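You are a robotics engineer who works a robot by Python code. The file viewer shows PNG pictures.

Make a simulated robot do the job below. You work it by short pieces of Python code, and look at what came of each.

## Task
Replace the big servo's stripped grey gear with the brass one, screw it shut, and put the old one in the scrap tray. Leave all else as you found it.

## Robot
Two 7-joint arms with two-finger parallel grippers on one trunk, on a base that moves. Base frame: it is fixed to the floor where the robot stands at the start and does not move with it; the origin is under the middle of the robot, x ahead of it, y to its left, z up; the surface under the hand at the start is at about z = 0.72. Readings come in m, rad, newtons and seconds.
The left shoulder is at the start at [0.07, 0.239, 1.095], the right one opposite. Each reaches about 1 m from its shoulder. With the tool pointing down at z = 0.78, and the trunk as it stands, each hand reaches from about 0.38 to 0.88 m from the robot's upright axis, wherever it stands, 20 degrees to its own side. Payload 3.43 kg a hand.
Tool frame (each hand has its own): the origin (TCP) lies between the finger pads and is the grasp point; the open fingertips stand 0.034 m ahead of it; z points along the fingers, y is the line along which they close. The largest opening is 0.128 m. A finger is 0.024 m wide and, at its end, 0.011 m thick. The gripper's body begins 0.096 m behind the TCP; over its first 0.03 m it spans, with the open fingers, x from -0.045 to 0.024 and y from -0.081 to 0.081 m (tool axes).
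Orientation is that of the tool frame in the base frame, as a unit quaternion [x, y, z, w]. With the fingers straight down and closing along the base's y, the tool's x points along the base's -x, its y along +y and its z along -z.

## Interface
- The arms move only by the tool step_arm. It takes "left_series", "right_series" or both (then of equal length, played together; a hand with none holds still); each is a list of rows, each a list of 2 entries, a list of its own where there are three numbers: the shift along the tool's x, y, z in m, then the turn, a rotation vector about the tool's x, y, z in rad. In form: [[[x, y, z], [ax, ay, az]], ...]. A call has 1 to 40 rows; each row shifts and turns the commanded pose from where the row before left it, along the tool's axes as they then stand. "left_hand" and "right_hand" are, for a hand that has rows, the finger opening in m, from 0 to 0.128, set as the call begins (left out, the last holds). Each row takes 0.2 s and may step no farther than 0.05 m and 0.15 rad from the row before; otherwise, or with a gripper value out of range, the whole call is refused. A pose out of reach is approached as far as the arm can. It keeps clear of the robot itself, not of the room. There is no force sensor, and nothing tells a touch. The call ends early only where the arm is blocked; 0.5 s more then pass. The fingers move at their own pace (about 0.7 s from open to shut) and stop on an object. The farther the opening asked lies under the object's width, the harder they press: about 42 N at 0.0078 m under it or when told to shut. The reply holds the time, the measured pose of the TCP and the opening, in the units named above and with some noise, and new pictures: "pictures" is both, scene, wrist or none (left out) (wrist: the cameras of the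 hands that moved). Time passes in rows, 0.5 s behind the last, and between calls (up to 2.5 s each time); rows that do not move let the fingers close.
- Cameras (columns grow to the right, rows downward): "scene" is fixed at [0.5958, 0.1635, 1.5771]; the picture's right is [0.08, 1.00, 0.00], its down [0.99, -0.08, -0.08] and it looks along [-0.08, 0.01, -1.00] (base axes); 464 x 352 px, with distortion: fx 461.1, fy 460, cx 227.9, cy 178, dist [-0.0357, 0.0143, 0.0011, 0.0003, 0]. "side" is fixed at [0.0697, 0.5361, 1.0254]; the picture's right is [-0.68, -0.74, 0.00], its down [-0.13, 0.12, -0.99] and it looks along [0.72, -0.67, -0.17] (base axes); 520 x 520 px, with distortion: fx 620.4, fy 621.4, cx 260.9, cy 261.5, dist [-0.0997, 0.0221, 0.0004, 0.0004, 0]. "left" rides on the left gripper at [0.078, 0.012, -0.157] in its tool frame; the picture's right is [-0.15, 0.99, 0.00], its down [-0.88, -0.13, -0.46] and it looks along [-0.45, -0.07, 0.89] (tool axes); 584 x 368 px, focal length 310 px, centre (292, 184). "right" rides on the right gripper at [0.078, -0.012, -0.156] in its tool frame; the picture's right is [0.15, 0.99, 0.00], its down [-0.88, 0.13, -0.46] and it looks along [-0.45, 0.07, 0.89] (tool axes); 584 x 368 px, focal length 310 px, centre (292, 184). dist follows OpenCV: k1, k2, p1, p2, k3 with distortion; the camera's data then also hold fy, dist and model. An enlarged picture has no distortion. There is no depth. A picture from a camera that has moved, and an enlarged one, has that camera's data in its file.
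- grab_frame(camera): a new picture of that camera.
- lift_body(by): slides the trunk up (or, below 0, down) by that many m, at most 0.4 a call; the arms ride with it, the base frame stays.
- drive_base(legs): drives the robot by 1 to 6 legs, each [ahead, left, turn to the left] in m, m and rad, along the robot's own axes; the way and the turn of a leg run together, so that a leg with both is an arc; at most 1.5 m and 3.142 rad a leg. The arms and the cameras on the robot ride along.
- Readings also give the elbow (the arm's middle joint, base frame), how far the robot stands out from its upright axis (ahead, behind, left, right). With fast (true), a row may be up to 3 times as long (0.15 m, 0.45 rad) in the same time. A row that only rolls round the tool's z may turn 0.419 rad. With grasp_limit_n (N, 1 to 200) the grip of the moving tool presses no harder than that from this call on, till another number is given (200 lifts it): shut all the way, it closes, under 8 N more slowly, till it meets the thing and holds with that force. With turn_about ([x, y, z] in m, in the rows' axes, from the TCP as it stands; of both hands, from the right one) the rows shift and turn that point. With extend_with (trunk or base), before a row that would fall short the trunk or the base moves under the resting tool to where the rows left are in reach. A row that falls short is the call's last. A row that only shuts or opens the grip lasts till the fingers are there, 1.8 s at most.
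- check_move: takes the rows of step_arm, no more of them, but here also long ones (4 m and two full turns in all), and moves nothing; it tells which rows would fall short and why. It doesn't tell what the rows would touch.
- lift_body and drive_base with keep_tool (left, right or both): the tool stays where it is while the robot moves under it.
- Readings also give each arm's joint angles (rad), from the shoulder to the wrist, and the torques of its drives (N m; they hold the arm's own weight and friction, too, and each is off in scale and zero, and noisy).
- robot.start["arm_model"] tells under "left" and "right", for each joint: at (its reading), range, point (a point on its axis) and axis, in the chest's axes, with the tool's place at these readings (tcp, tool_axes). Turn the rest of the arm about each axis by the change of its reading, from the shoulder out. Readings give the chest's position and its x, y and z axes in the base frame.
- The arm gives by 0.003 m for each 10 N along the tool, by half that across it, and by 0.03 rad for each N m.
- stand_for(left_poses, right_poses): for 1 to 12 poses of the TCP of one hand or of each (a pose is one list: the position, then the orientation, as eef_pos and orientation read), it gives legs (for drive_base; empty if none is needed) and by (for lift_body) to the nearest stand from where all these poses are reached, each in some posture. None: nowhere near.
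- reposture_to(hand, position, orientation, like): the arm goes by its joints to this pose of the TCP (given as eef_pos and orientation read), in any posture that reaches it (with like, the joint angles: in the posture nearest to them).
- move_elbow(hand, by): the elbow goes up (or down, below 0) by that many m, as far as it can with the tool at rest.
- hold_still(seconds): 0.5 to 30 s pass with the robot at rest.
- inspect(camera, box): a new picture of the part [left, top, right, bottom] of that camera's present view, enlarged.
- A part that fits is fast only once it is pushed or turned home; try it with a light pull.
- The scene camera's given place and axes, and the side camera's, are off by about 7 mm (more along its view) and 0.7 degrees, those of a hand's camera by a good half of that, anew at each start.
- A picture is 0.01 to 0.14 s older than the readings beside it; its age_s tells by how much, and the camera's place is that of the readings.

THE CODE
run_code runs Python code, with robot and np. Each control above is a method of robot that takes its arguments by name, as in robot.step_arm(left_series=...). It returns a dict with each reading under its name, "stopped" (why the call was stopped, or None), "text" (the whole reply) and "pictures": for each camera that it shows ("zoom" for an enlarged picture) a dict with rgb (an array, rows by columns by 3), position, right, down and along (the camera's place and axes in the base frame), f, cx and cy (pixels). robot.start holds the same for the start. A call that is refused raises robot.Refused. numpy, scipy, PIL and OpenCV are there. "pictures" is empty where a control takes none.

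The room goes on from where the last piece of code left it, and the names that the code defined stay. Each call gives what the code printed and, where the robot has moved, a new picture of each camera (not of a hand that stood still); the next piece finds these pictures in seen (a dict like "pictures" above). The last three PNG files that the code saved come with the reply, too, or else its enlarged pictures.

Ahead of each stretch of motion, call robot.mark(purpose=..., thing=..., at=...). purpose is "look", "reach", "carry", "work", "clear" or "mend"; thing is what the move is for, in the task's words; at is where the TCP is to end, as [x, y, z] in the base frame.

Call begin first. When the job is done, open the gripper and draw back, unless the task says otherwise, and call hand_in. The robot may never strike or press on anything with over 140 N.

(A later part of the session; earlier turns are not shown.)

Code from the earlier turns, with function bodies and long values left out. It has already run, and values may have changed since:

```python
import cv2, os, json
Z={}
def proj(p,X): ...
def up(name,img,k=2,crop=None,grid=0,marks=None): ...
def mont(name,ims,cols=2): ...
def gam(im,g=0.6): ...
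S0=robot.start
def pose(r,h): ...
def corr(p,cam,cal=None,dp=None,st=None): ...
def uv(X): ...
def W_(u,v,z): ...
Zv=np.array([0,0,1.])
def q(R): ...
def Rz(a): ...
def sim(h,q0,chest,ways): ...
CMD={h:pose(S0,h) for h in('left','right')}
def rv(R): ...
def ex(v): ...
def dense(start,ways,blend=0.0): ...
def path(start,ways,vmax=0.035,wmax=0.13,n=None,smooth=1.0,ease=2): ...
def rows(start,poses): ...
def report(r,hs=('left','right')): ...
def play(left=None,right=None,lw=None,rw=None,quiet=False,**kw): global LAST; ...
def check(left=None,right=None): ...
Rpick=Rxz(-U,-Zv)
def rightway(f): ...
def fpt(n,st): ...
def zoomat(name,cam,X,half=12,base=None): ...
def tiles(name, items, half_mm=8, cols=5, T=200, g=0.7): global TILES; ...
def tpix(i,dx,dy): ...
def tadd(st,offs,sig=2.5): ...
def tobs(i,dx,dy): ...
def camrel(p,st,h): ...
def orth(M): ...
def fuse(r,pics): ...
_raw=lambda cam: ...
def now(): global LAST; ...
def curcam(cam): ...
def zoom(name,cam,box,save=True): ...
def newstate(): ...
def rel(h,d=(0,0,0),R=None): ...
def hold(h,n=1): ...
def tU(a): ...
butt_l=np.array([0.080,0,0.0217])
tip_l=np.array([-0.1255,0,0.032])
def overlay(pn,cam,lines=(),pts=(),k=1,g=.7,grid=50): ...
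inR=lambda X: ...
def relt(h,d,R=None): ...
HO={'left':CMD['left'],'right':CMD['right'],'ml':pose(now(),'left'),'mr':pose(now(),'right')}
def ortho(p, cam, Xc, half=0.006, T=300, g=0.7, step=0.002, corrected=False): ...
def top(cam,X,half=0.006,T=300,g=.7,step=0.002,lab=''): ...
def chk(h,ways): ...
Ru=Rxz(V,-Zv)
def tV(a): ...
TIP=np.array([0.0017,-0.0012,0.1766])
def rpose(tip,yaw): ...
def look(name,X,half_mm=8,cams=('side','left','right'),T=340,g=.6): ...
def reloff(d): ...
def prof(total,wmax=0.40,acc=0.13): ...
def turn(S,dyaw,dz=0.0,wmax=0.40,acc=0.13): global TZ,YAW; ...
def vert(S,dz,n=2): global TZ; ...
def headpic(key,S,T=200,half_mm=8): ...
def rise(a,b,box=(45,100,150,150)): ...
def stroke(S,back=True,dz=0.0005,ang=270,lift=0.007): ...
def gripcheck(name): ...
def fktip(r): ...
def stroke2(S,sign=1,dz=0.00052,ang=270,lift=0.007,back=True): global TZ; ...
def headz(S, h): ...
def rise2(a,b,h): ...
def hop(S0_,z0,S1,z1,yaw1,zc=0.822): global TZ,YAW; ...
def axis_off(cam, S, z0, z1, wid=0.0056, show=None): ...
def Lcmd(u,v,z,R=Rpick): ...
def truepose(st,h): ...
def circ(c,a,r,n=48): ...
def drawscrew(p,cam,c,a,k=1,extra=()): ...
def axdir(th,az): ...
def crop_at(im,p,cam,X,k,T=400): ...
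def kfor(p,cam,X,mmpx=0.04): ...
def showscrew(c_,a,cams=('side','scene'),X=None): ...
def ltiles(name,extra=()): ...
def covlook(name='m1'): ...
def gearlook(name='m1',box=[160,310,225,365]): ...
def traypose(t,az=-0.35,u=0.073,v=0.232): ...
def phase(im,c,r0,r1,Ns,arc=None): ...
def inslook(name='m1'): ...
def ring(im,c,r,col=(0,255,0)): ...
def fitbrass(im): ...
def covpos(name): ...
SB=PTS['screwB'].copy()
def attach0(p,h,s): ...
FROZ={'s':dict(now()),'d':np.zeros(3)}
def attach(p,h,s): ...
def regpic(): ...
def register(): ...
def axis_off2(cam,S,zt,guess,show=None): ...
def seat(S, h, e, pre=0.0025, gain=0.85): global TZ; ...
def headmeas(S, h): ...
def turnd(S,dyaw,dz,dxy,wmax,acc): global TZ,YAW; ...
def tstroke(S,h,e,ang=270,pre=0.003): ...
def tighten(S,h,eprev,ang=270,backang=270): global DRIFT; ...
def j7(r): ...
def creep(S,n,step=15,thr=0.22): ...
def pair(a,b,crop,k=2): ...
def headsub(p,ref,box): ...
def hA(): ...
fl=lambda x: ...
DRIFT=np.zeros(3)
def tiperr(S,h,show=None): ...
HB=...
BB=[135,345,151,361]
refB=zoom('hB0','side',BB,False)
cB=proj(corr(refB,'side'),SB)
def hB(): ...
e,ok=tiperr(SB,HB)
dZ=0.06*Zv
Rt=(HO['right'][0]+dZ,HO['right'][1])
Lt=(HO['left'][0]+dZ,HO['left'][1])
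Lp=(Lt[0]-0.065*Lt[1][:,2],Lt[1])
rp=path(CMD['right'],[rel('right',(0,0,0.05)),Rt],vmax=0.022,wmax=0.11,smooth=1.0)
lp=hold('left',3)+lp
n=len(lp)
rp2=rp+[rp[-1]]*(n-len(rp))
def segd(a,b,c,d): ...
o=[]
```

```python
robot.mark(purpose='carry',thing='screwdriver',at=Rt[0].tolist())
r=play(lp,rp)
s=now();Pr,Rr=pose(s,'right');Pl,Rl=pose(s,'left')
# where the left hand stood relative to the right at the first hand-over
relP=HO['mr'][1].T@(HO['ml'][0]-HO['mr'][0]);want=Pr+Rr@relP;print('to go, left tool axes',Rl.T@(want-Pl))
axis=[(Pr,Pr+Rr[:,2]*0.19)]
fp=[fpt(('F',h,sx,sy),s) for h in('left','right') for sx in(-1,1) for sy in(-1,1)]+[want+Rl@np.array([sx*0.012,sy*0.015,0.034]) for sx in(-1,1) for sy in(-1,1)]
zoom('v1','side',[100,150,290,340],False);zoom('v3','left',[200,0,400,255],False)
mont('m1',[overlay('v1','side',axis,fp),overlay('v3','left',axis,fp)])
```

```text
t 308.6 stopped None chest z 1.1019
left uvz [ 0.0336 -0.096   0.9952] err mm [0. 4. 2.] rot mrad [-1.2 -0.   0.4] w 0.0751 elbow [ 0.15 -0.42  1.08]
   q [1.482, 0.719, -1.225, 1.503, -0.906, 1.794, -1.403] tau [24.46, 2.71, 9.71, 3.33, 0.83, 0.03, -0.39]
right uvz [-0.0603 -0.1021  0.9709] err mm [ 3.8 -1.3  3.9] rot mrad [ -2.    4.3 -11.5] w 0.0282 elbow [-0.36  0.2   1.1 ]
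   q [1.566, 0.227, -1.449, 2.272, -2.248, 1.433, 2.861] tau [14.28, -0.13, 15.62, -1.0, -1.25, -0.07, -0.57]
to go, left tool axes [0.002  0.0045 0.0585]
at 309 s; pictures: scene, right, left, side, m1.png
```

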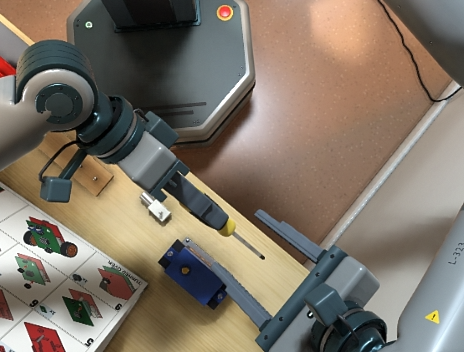

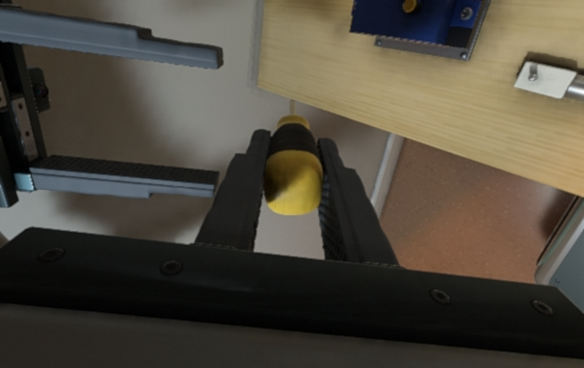

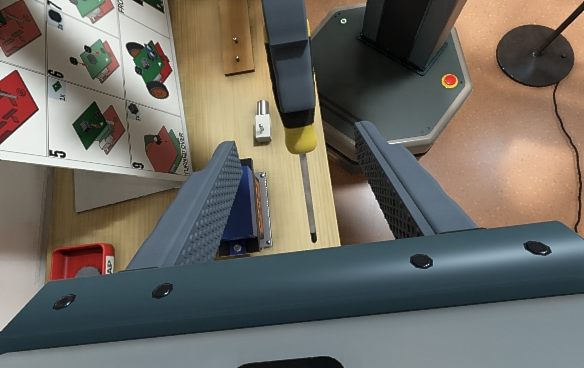

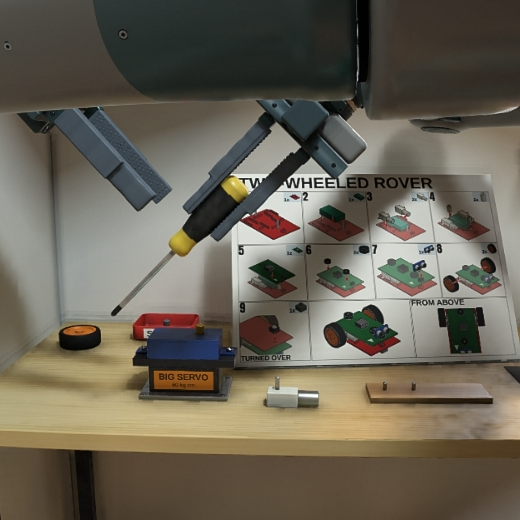

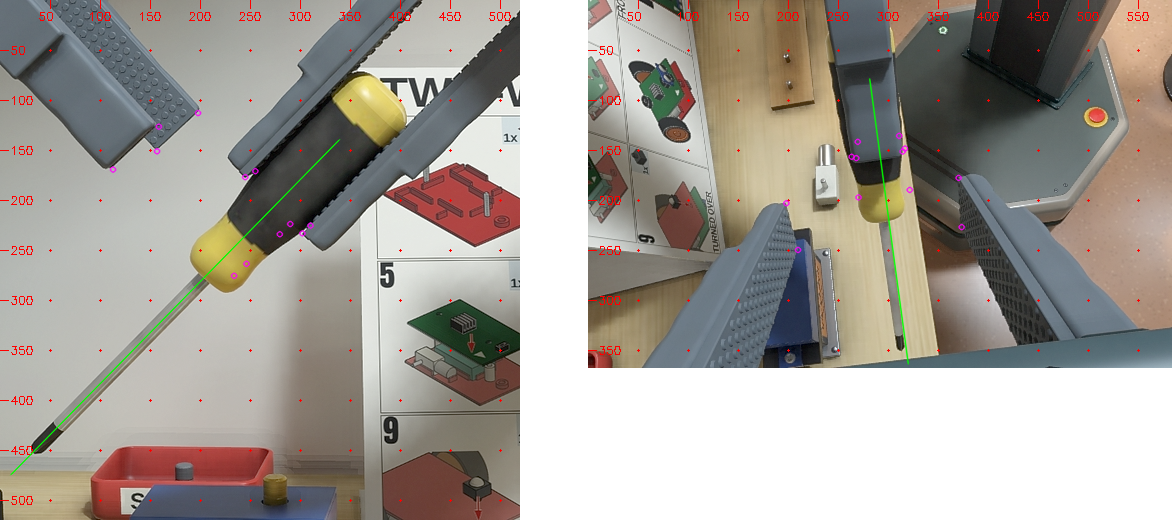

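```python
tgt=relt('left',(0.001,0.0035,0.0605))
robot.mark(purpose='reach',thing='screwdriver',at=tgt[0].tolist())
r=play(left=path(CMD['left'],[relt('left',(0.001,0.0035,0.02)),tgt],vmax=0.02),quiet=True)
r=play(left=hold('left'),lw=0.0,grasp_limit_n=200)
assert 0.022<r['left_width']<0.033
P0=CMD['right'][0]
away=(W_(-0.17,-0.10,1.035),tU(np.radians(30))@Rz(np.radians(15))@Ru)
robot.mark(purpose='clear',thing='screwdriver',at=away[0].tolist())
rp=hold('right',3)+path(CMD['right'],[relt('right',(0,0,-0.08)),away],vmax=0.03,smooth=0.7)
check(right=rp)
r=play(right=rp,rw=0.07)
s=now();Pl,Rl=pose(s,'left')
tiles('m1',[('side',('tip',Pl+Rl@tip_l)),('side',('butt',Pl+Rl@butt_l)),('scene',('root',Pl+Rl@np.array([-0.024,0,0.0268]))),('side',('root',Pl+Rl@np.array([-0.024,0,0.0268])))],half_mm=16,cols=4)
```

```text
t 311.0 stopped None chest z 1.1019
left uvz [-0.0063 -0.1007  0.9507] err mm [1.4 2.8 1.7] rot mrad [-1.9 -0.3 -1.3] w 0.0281 elbow [ 0.14 -0.43  1.06]
   q [1.4, 0.74, -1.232, 1.653, -0.948, 1.676, -1.351] tau [23.53, 3.2, 9.28, 3.28, 0.88, 0.44, -0.47]
every row is in reach
t 313.9 stopped None chest z 1.1024
right uvz [-0.1667 -0.1019  1.0385] err mm [ 3.3 -1.9  3.5] rot mrad [  2.5  -6.6 -16.3] w 0.0704 elbow [-0.38  0.21  1.17]
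   q [1.707, 0.269, -1.204, 2.37, -1.71, 1.639, 2.634] tau [13.28, -1.33, 13.81, -2.83, -0.92, 0.13, -0.48]
at 314 s; pictures: scene, right, left, side, m1.png
```

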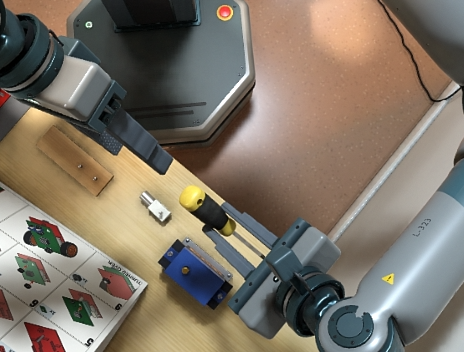

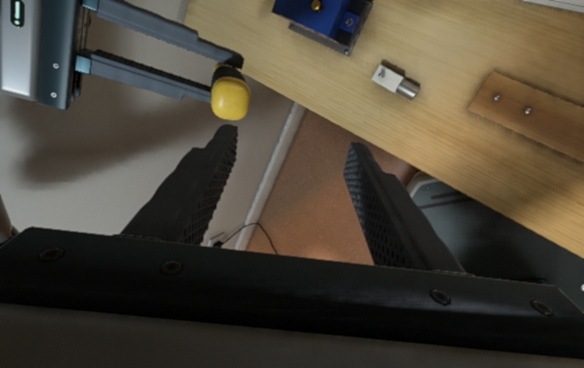

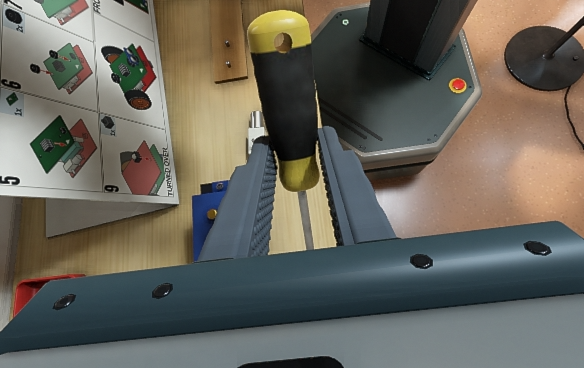

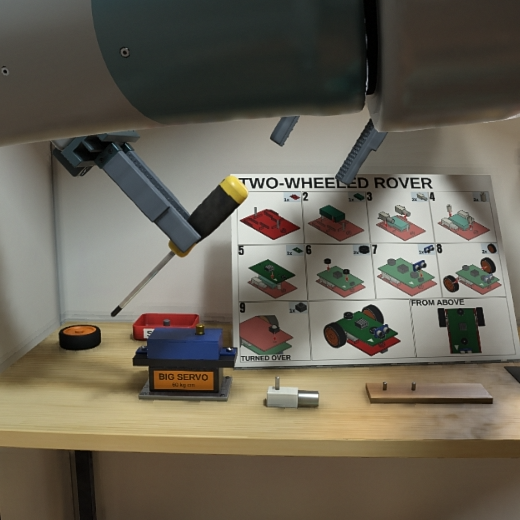

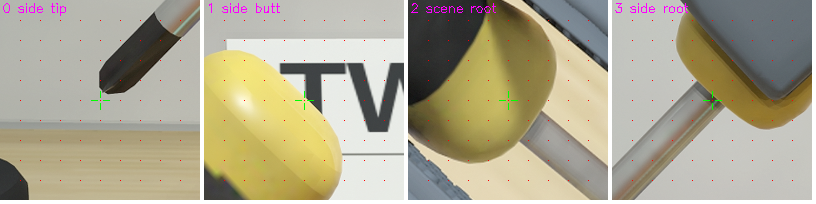

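```python
LB=np.array([0.0008,0.0027,0.0020])
put=Lcmd(0.0106,-0.0938,0.7578,Rpick)
robot.mark(purpose='carry',thing='screwdriver',at=W_(0.0106,-0.0938,0.7578).tolist())
ways=[(put[0]+0.055*Zv,Rpick),(put[0]+0.01*Zv,Rpick)]
lp=path(CMD['left'],ways,vmax=0.022,wmax=0.1,smooth=1.0)+path(ways[-1],[put],vmax=0.004,ease=1)
print([round(float((p+r_@tip_l)[2]),3) for p,r_ in lp]);check(lp)
r=play(left=lp)
a=zoom('tmp','side',[45,365,245,445],False)
mont('m1',[up(None,gam(Z['e']['rgb'])[200:340],2),up(None,gam(a['rgb'])[200:340],2)],1)
```

```text
[0.838, 0.831, 0.821, 0.812, 0.804, 0.797, 0.79, 0.784, 0.774, 0.754, 0.739, 0.734, 0.732, 0.729, 0.725, 0.724]
every row is in reach
t 317.5 stopped None chest z 1.1006
left uvz [ 0.0102 -0.094   0.7581] err mm [0.4 2.5 2.3] rot mrad [-0.8  1.8  0.6] w 0.0281 elbow [ 0.14 -0.41  1.02]
   q [1.346, 0.672, -1.557, 1.944, -1.785, 1.52, -1.082] tau [22.24, 3.53, 9.7, 4.14, -0.03, 0.08, -0.4]
at 317 s; pictures: scene, left, side, m1.png
```

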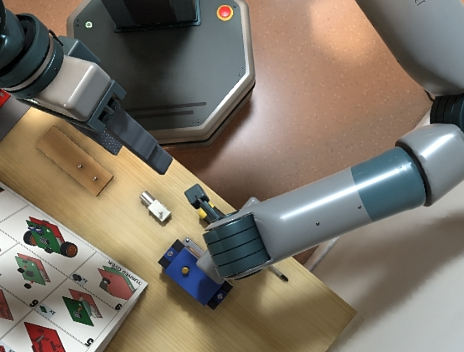

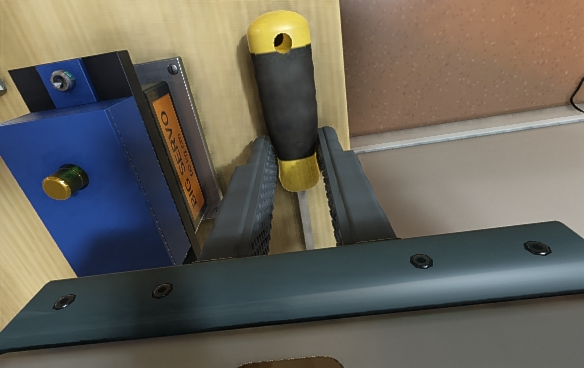

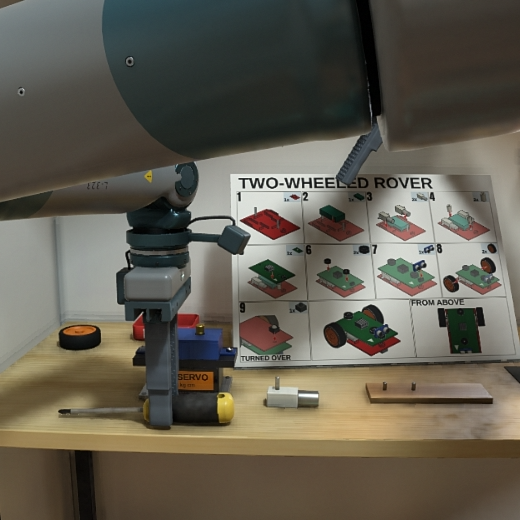

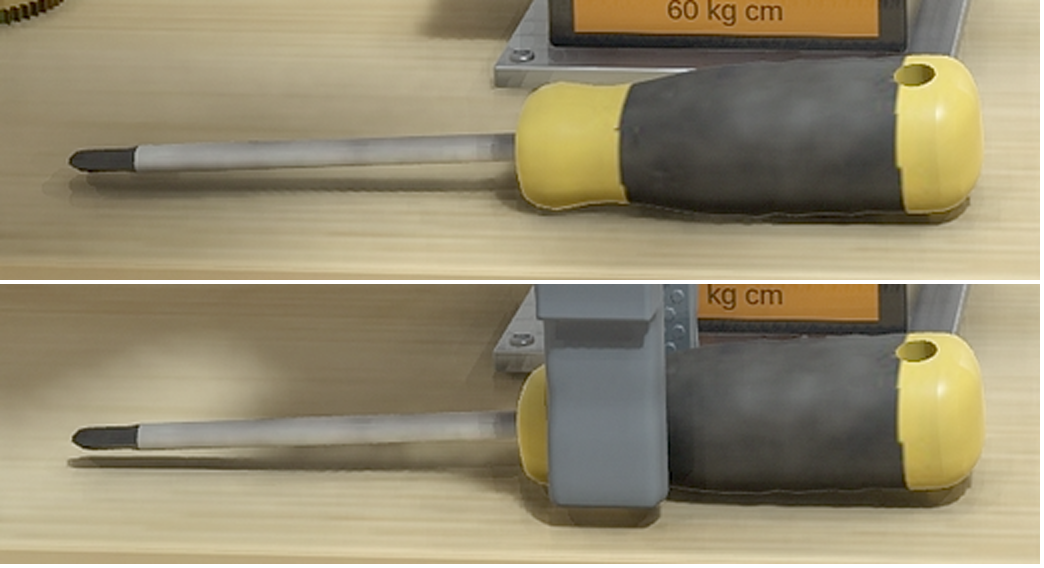

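```python
r=play(left=path(CMD['left'],[rel('left',(0,0,-0.0016))],vmax=0.002,ease=1),quiet=True)
robot.mark(purpose='clear',thing='screwdriver',at=W_(0.05,-0.2,0.95).tolist())
r=play(left=hold('left',2),lw=0.055)
a=zoom('tmp','side',[45,365,245,445],False)
mont('m1',[up(None,gam(Z['e']['rgb'])[200:340],2),up(None,gam(a['rgb'])[200:340],2)],1)
```

```text
t 318.8 stopped None chest z 1.1006
left uvz [ 0.0113 -0.0931  0.757 ] err mm [1.5 3.4 2.8] rot mrad [-0.8  1.8  0.6] w 0.055 elbow [ 0.14 -0.41  1.02]
   q [1.342, 0.67, -1.557, 1.941, -1.789, 1.517, -1.082] tau [21.96, 3.55, 9.7, 4.66, -0.04, 0.17, -0.43]
at 319 s; pictures: scene, left, side, m1.png
```

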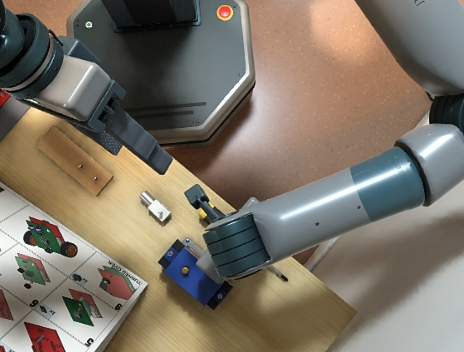

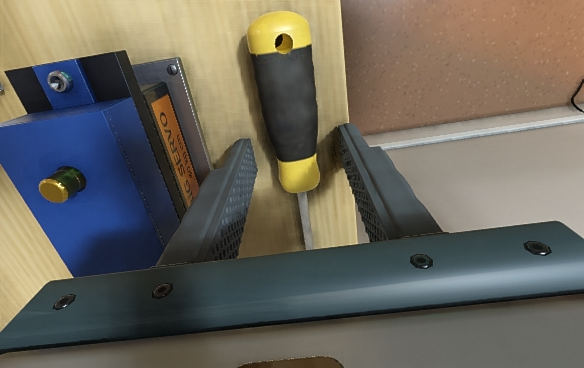

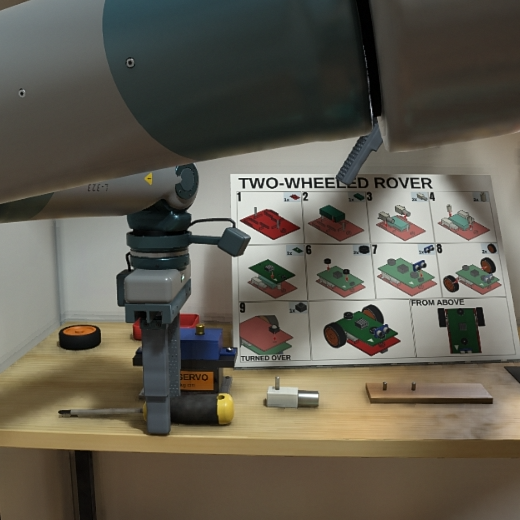

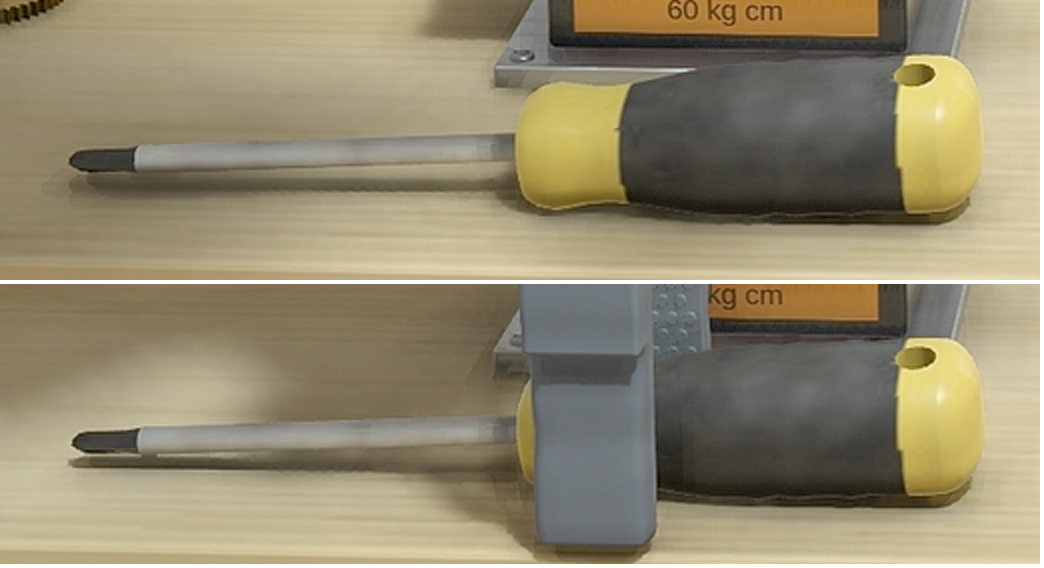

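```python
lp=path(CMD['left'],[rel('left',(0,0,0.08)),(W_(0.04,-0.22,0.92),Rpick)],vmax=0.03,smooth=1.0)
check(lp);r=play(left=lp)
a=zoom('fa','scene',[156,235,236,313],False);b=zoom('fb','side',[128,315,238,410],False)
mont('m1',[gam(Z['a']['rgb'],.8),gam(a['rgb'],.8),gam(Z['b']['rgb'],.8)[:354],gam(b['rgb'],.8)[:354]],2)
s0=S0['pictures']['scene']['rgb'];s1=_raw('scene')['rgb']
mont('m2',[s0,s1,cv2.addWeighted(s0,.5,s1,.5,0),cv2.addWeighted(S0['pictures']['side']['rgb'],.5,_raw('side')['rgb'],.5,0)[168:]],2)
print(fl(hA()),hB())
mont('m3',[gam(Z['h']['rgb'])[110:330,60:420],gam(Z['h2']['rgb'])[110:330,60:420],gam(Z['hB1']['rgb'])[90:310,80:440]],3)
```

```text
every row is in reach
t 321.2 stopped None chest z 1.1006
left uvz [ 0.0392 -0.2177  0.921 ] err mm [-0.8  2.3  1. ] rot mrad [-2.9 -3.4 -1.2] w 0.055 elbow [ 0.15 -0.53  1.1 ]
   q [1.56, 0.984, -1.374, 2.201, -1.468, 1.723, -1.136] tau [18.53, 1.76, 8.99, 1.17, 0.09, 0.27, -0.42]
[(-0.07, 0.97), (-0.157, 0.94), (0.07, 0.98)] [(-0.166, 0.98), (-0.28, 0.99)]
at 321 s; pictures: scene, left, side, m1.png, m2.png, m3.png
```

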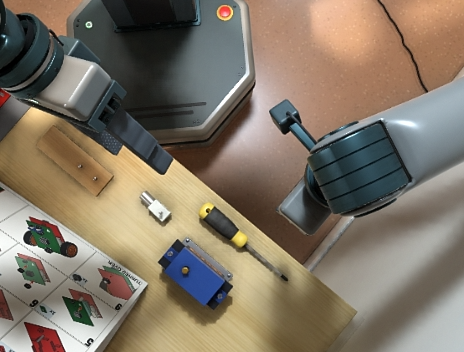

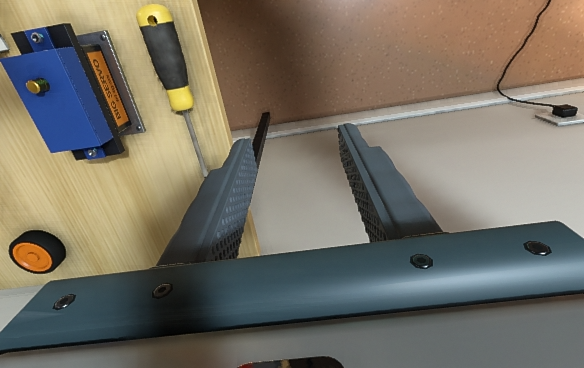

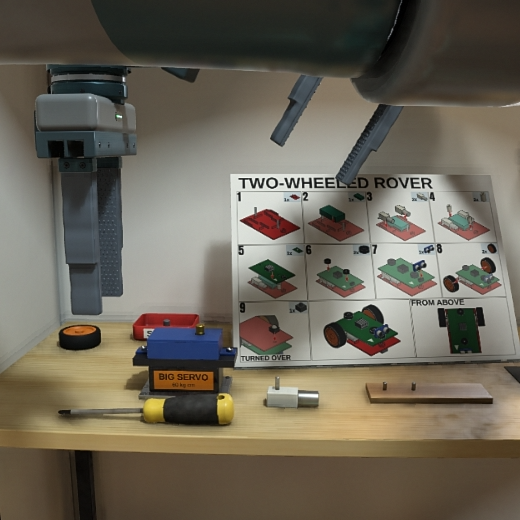

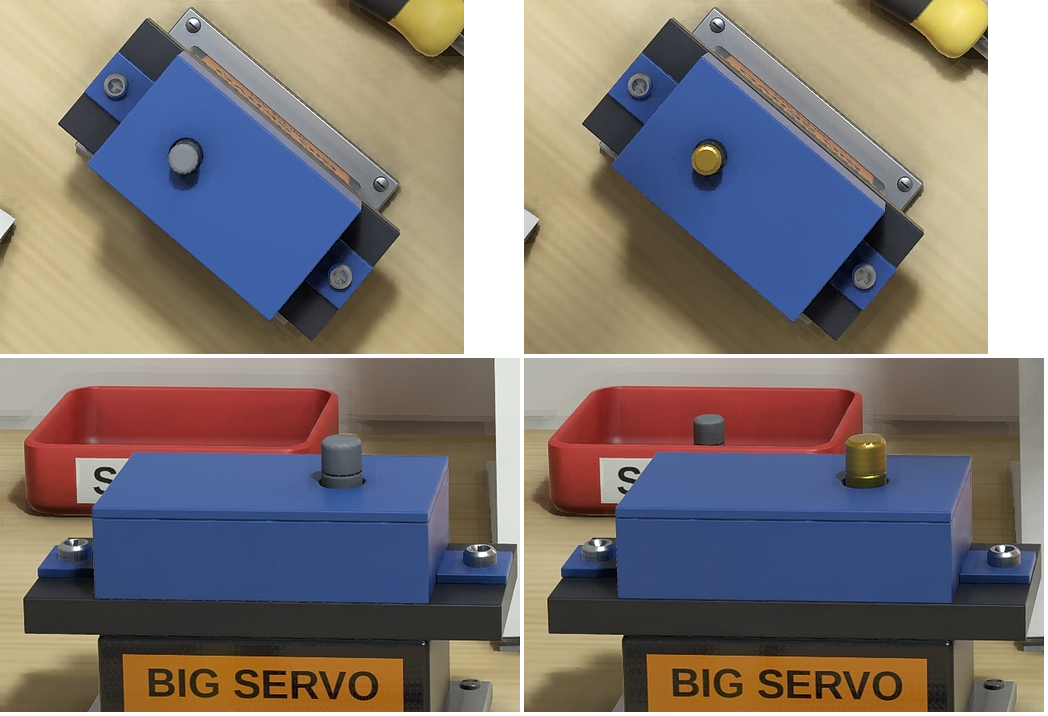

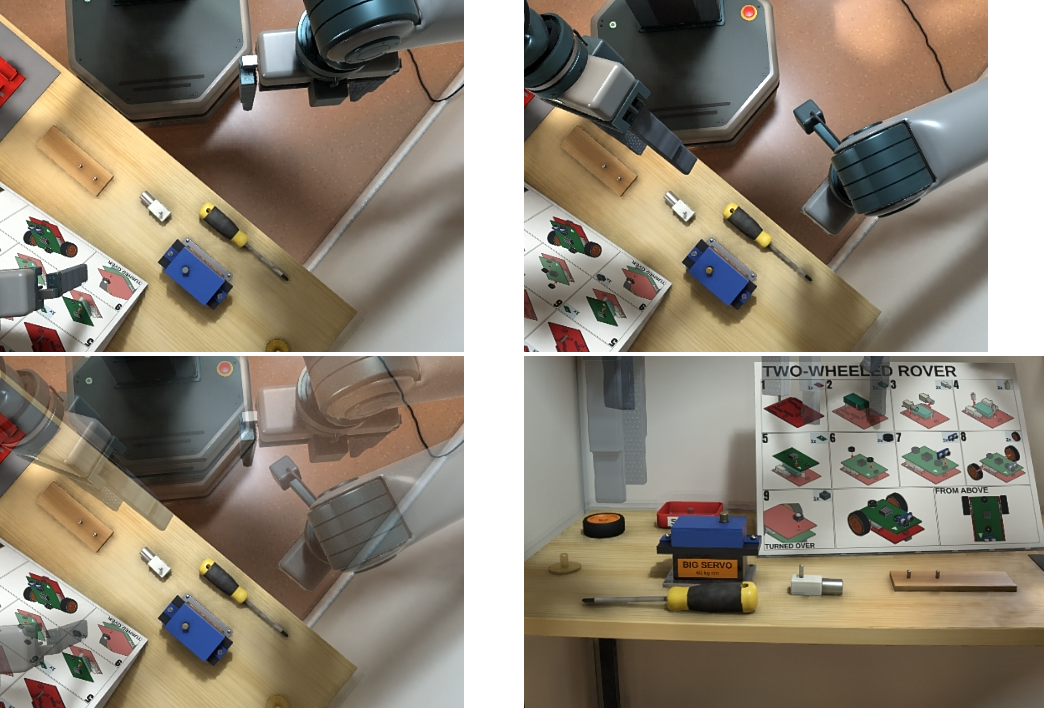

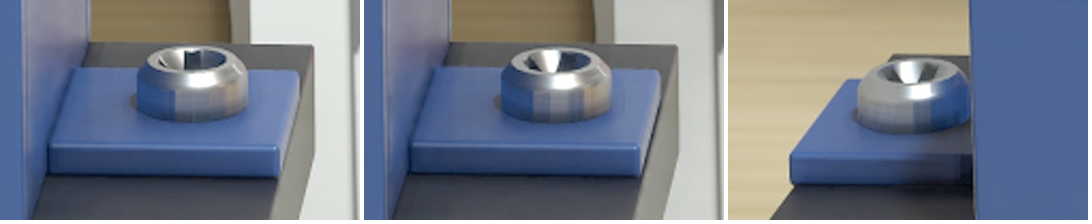

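Request:
hand_in()

```text
Handed in.
```

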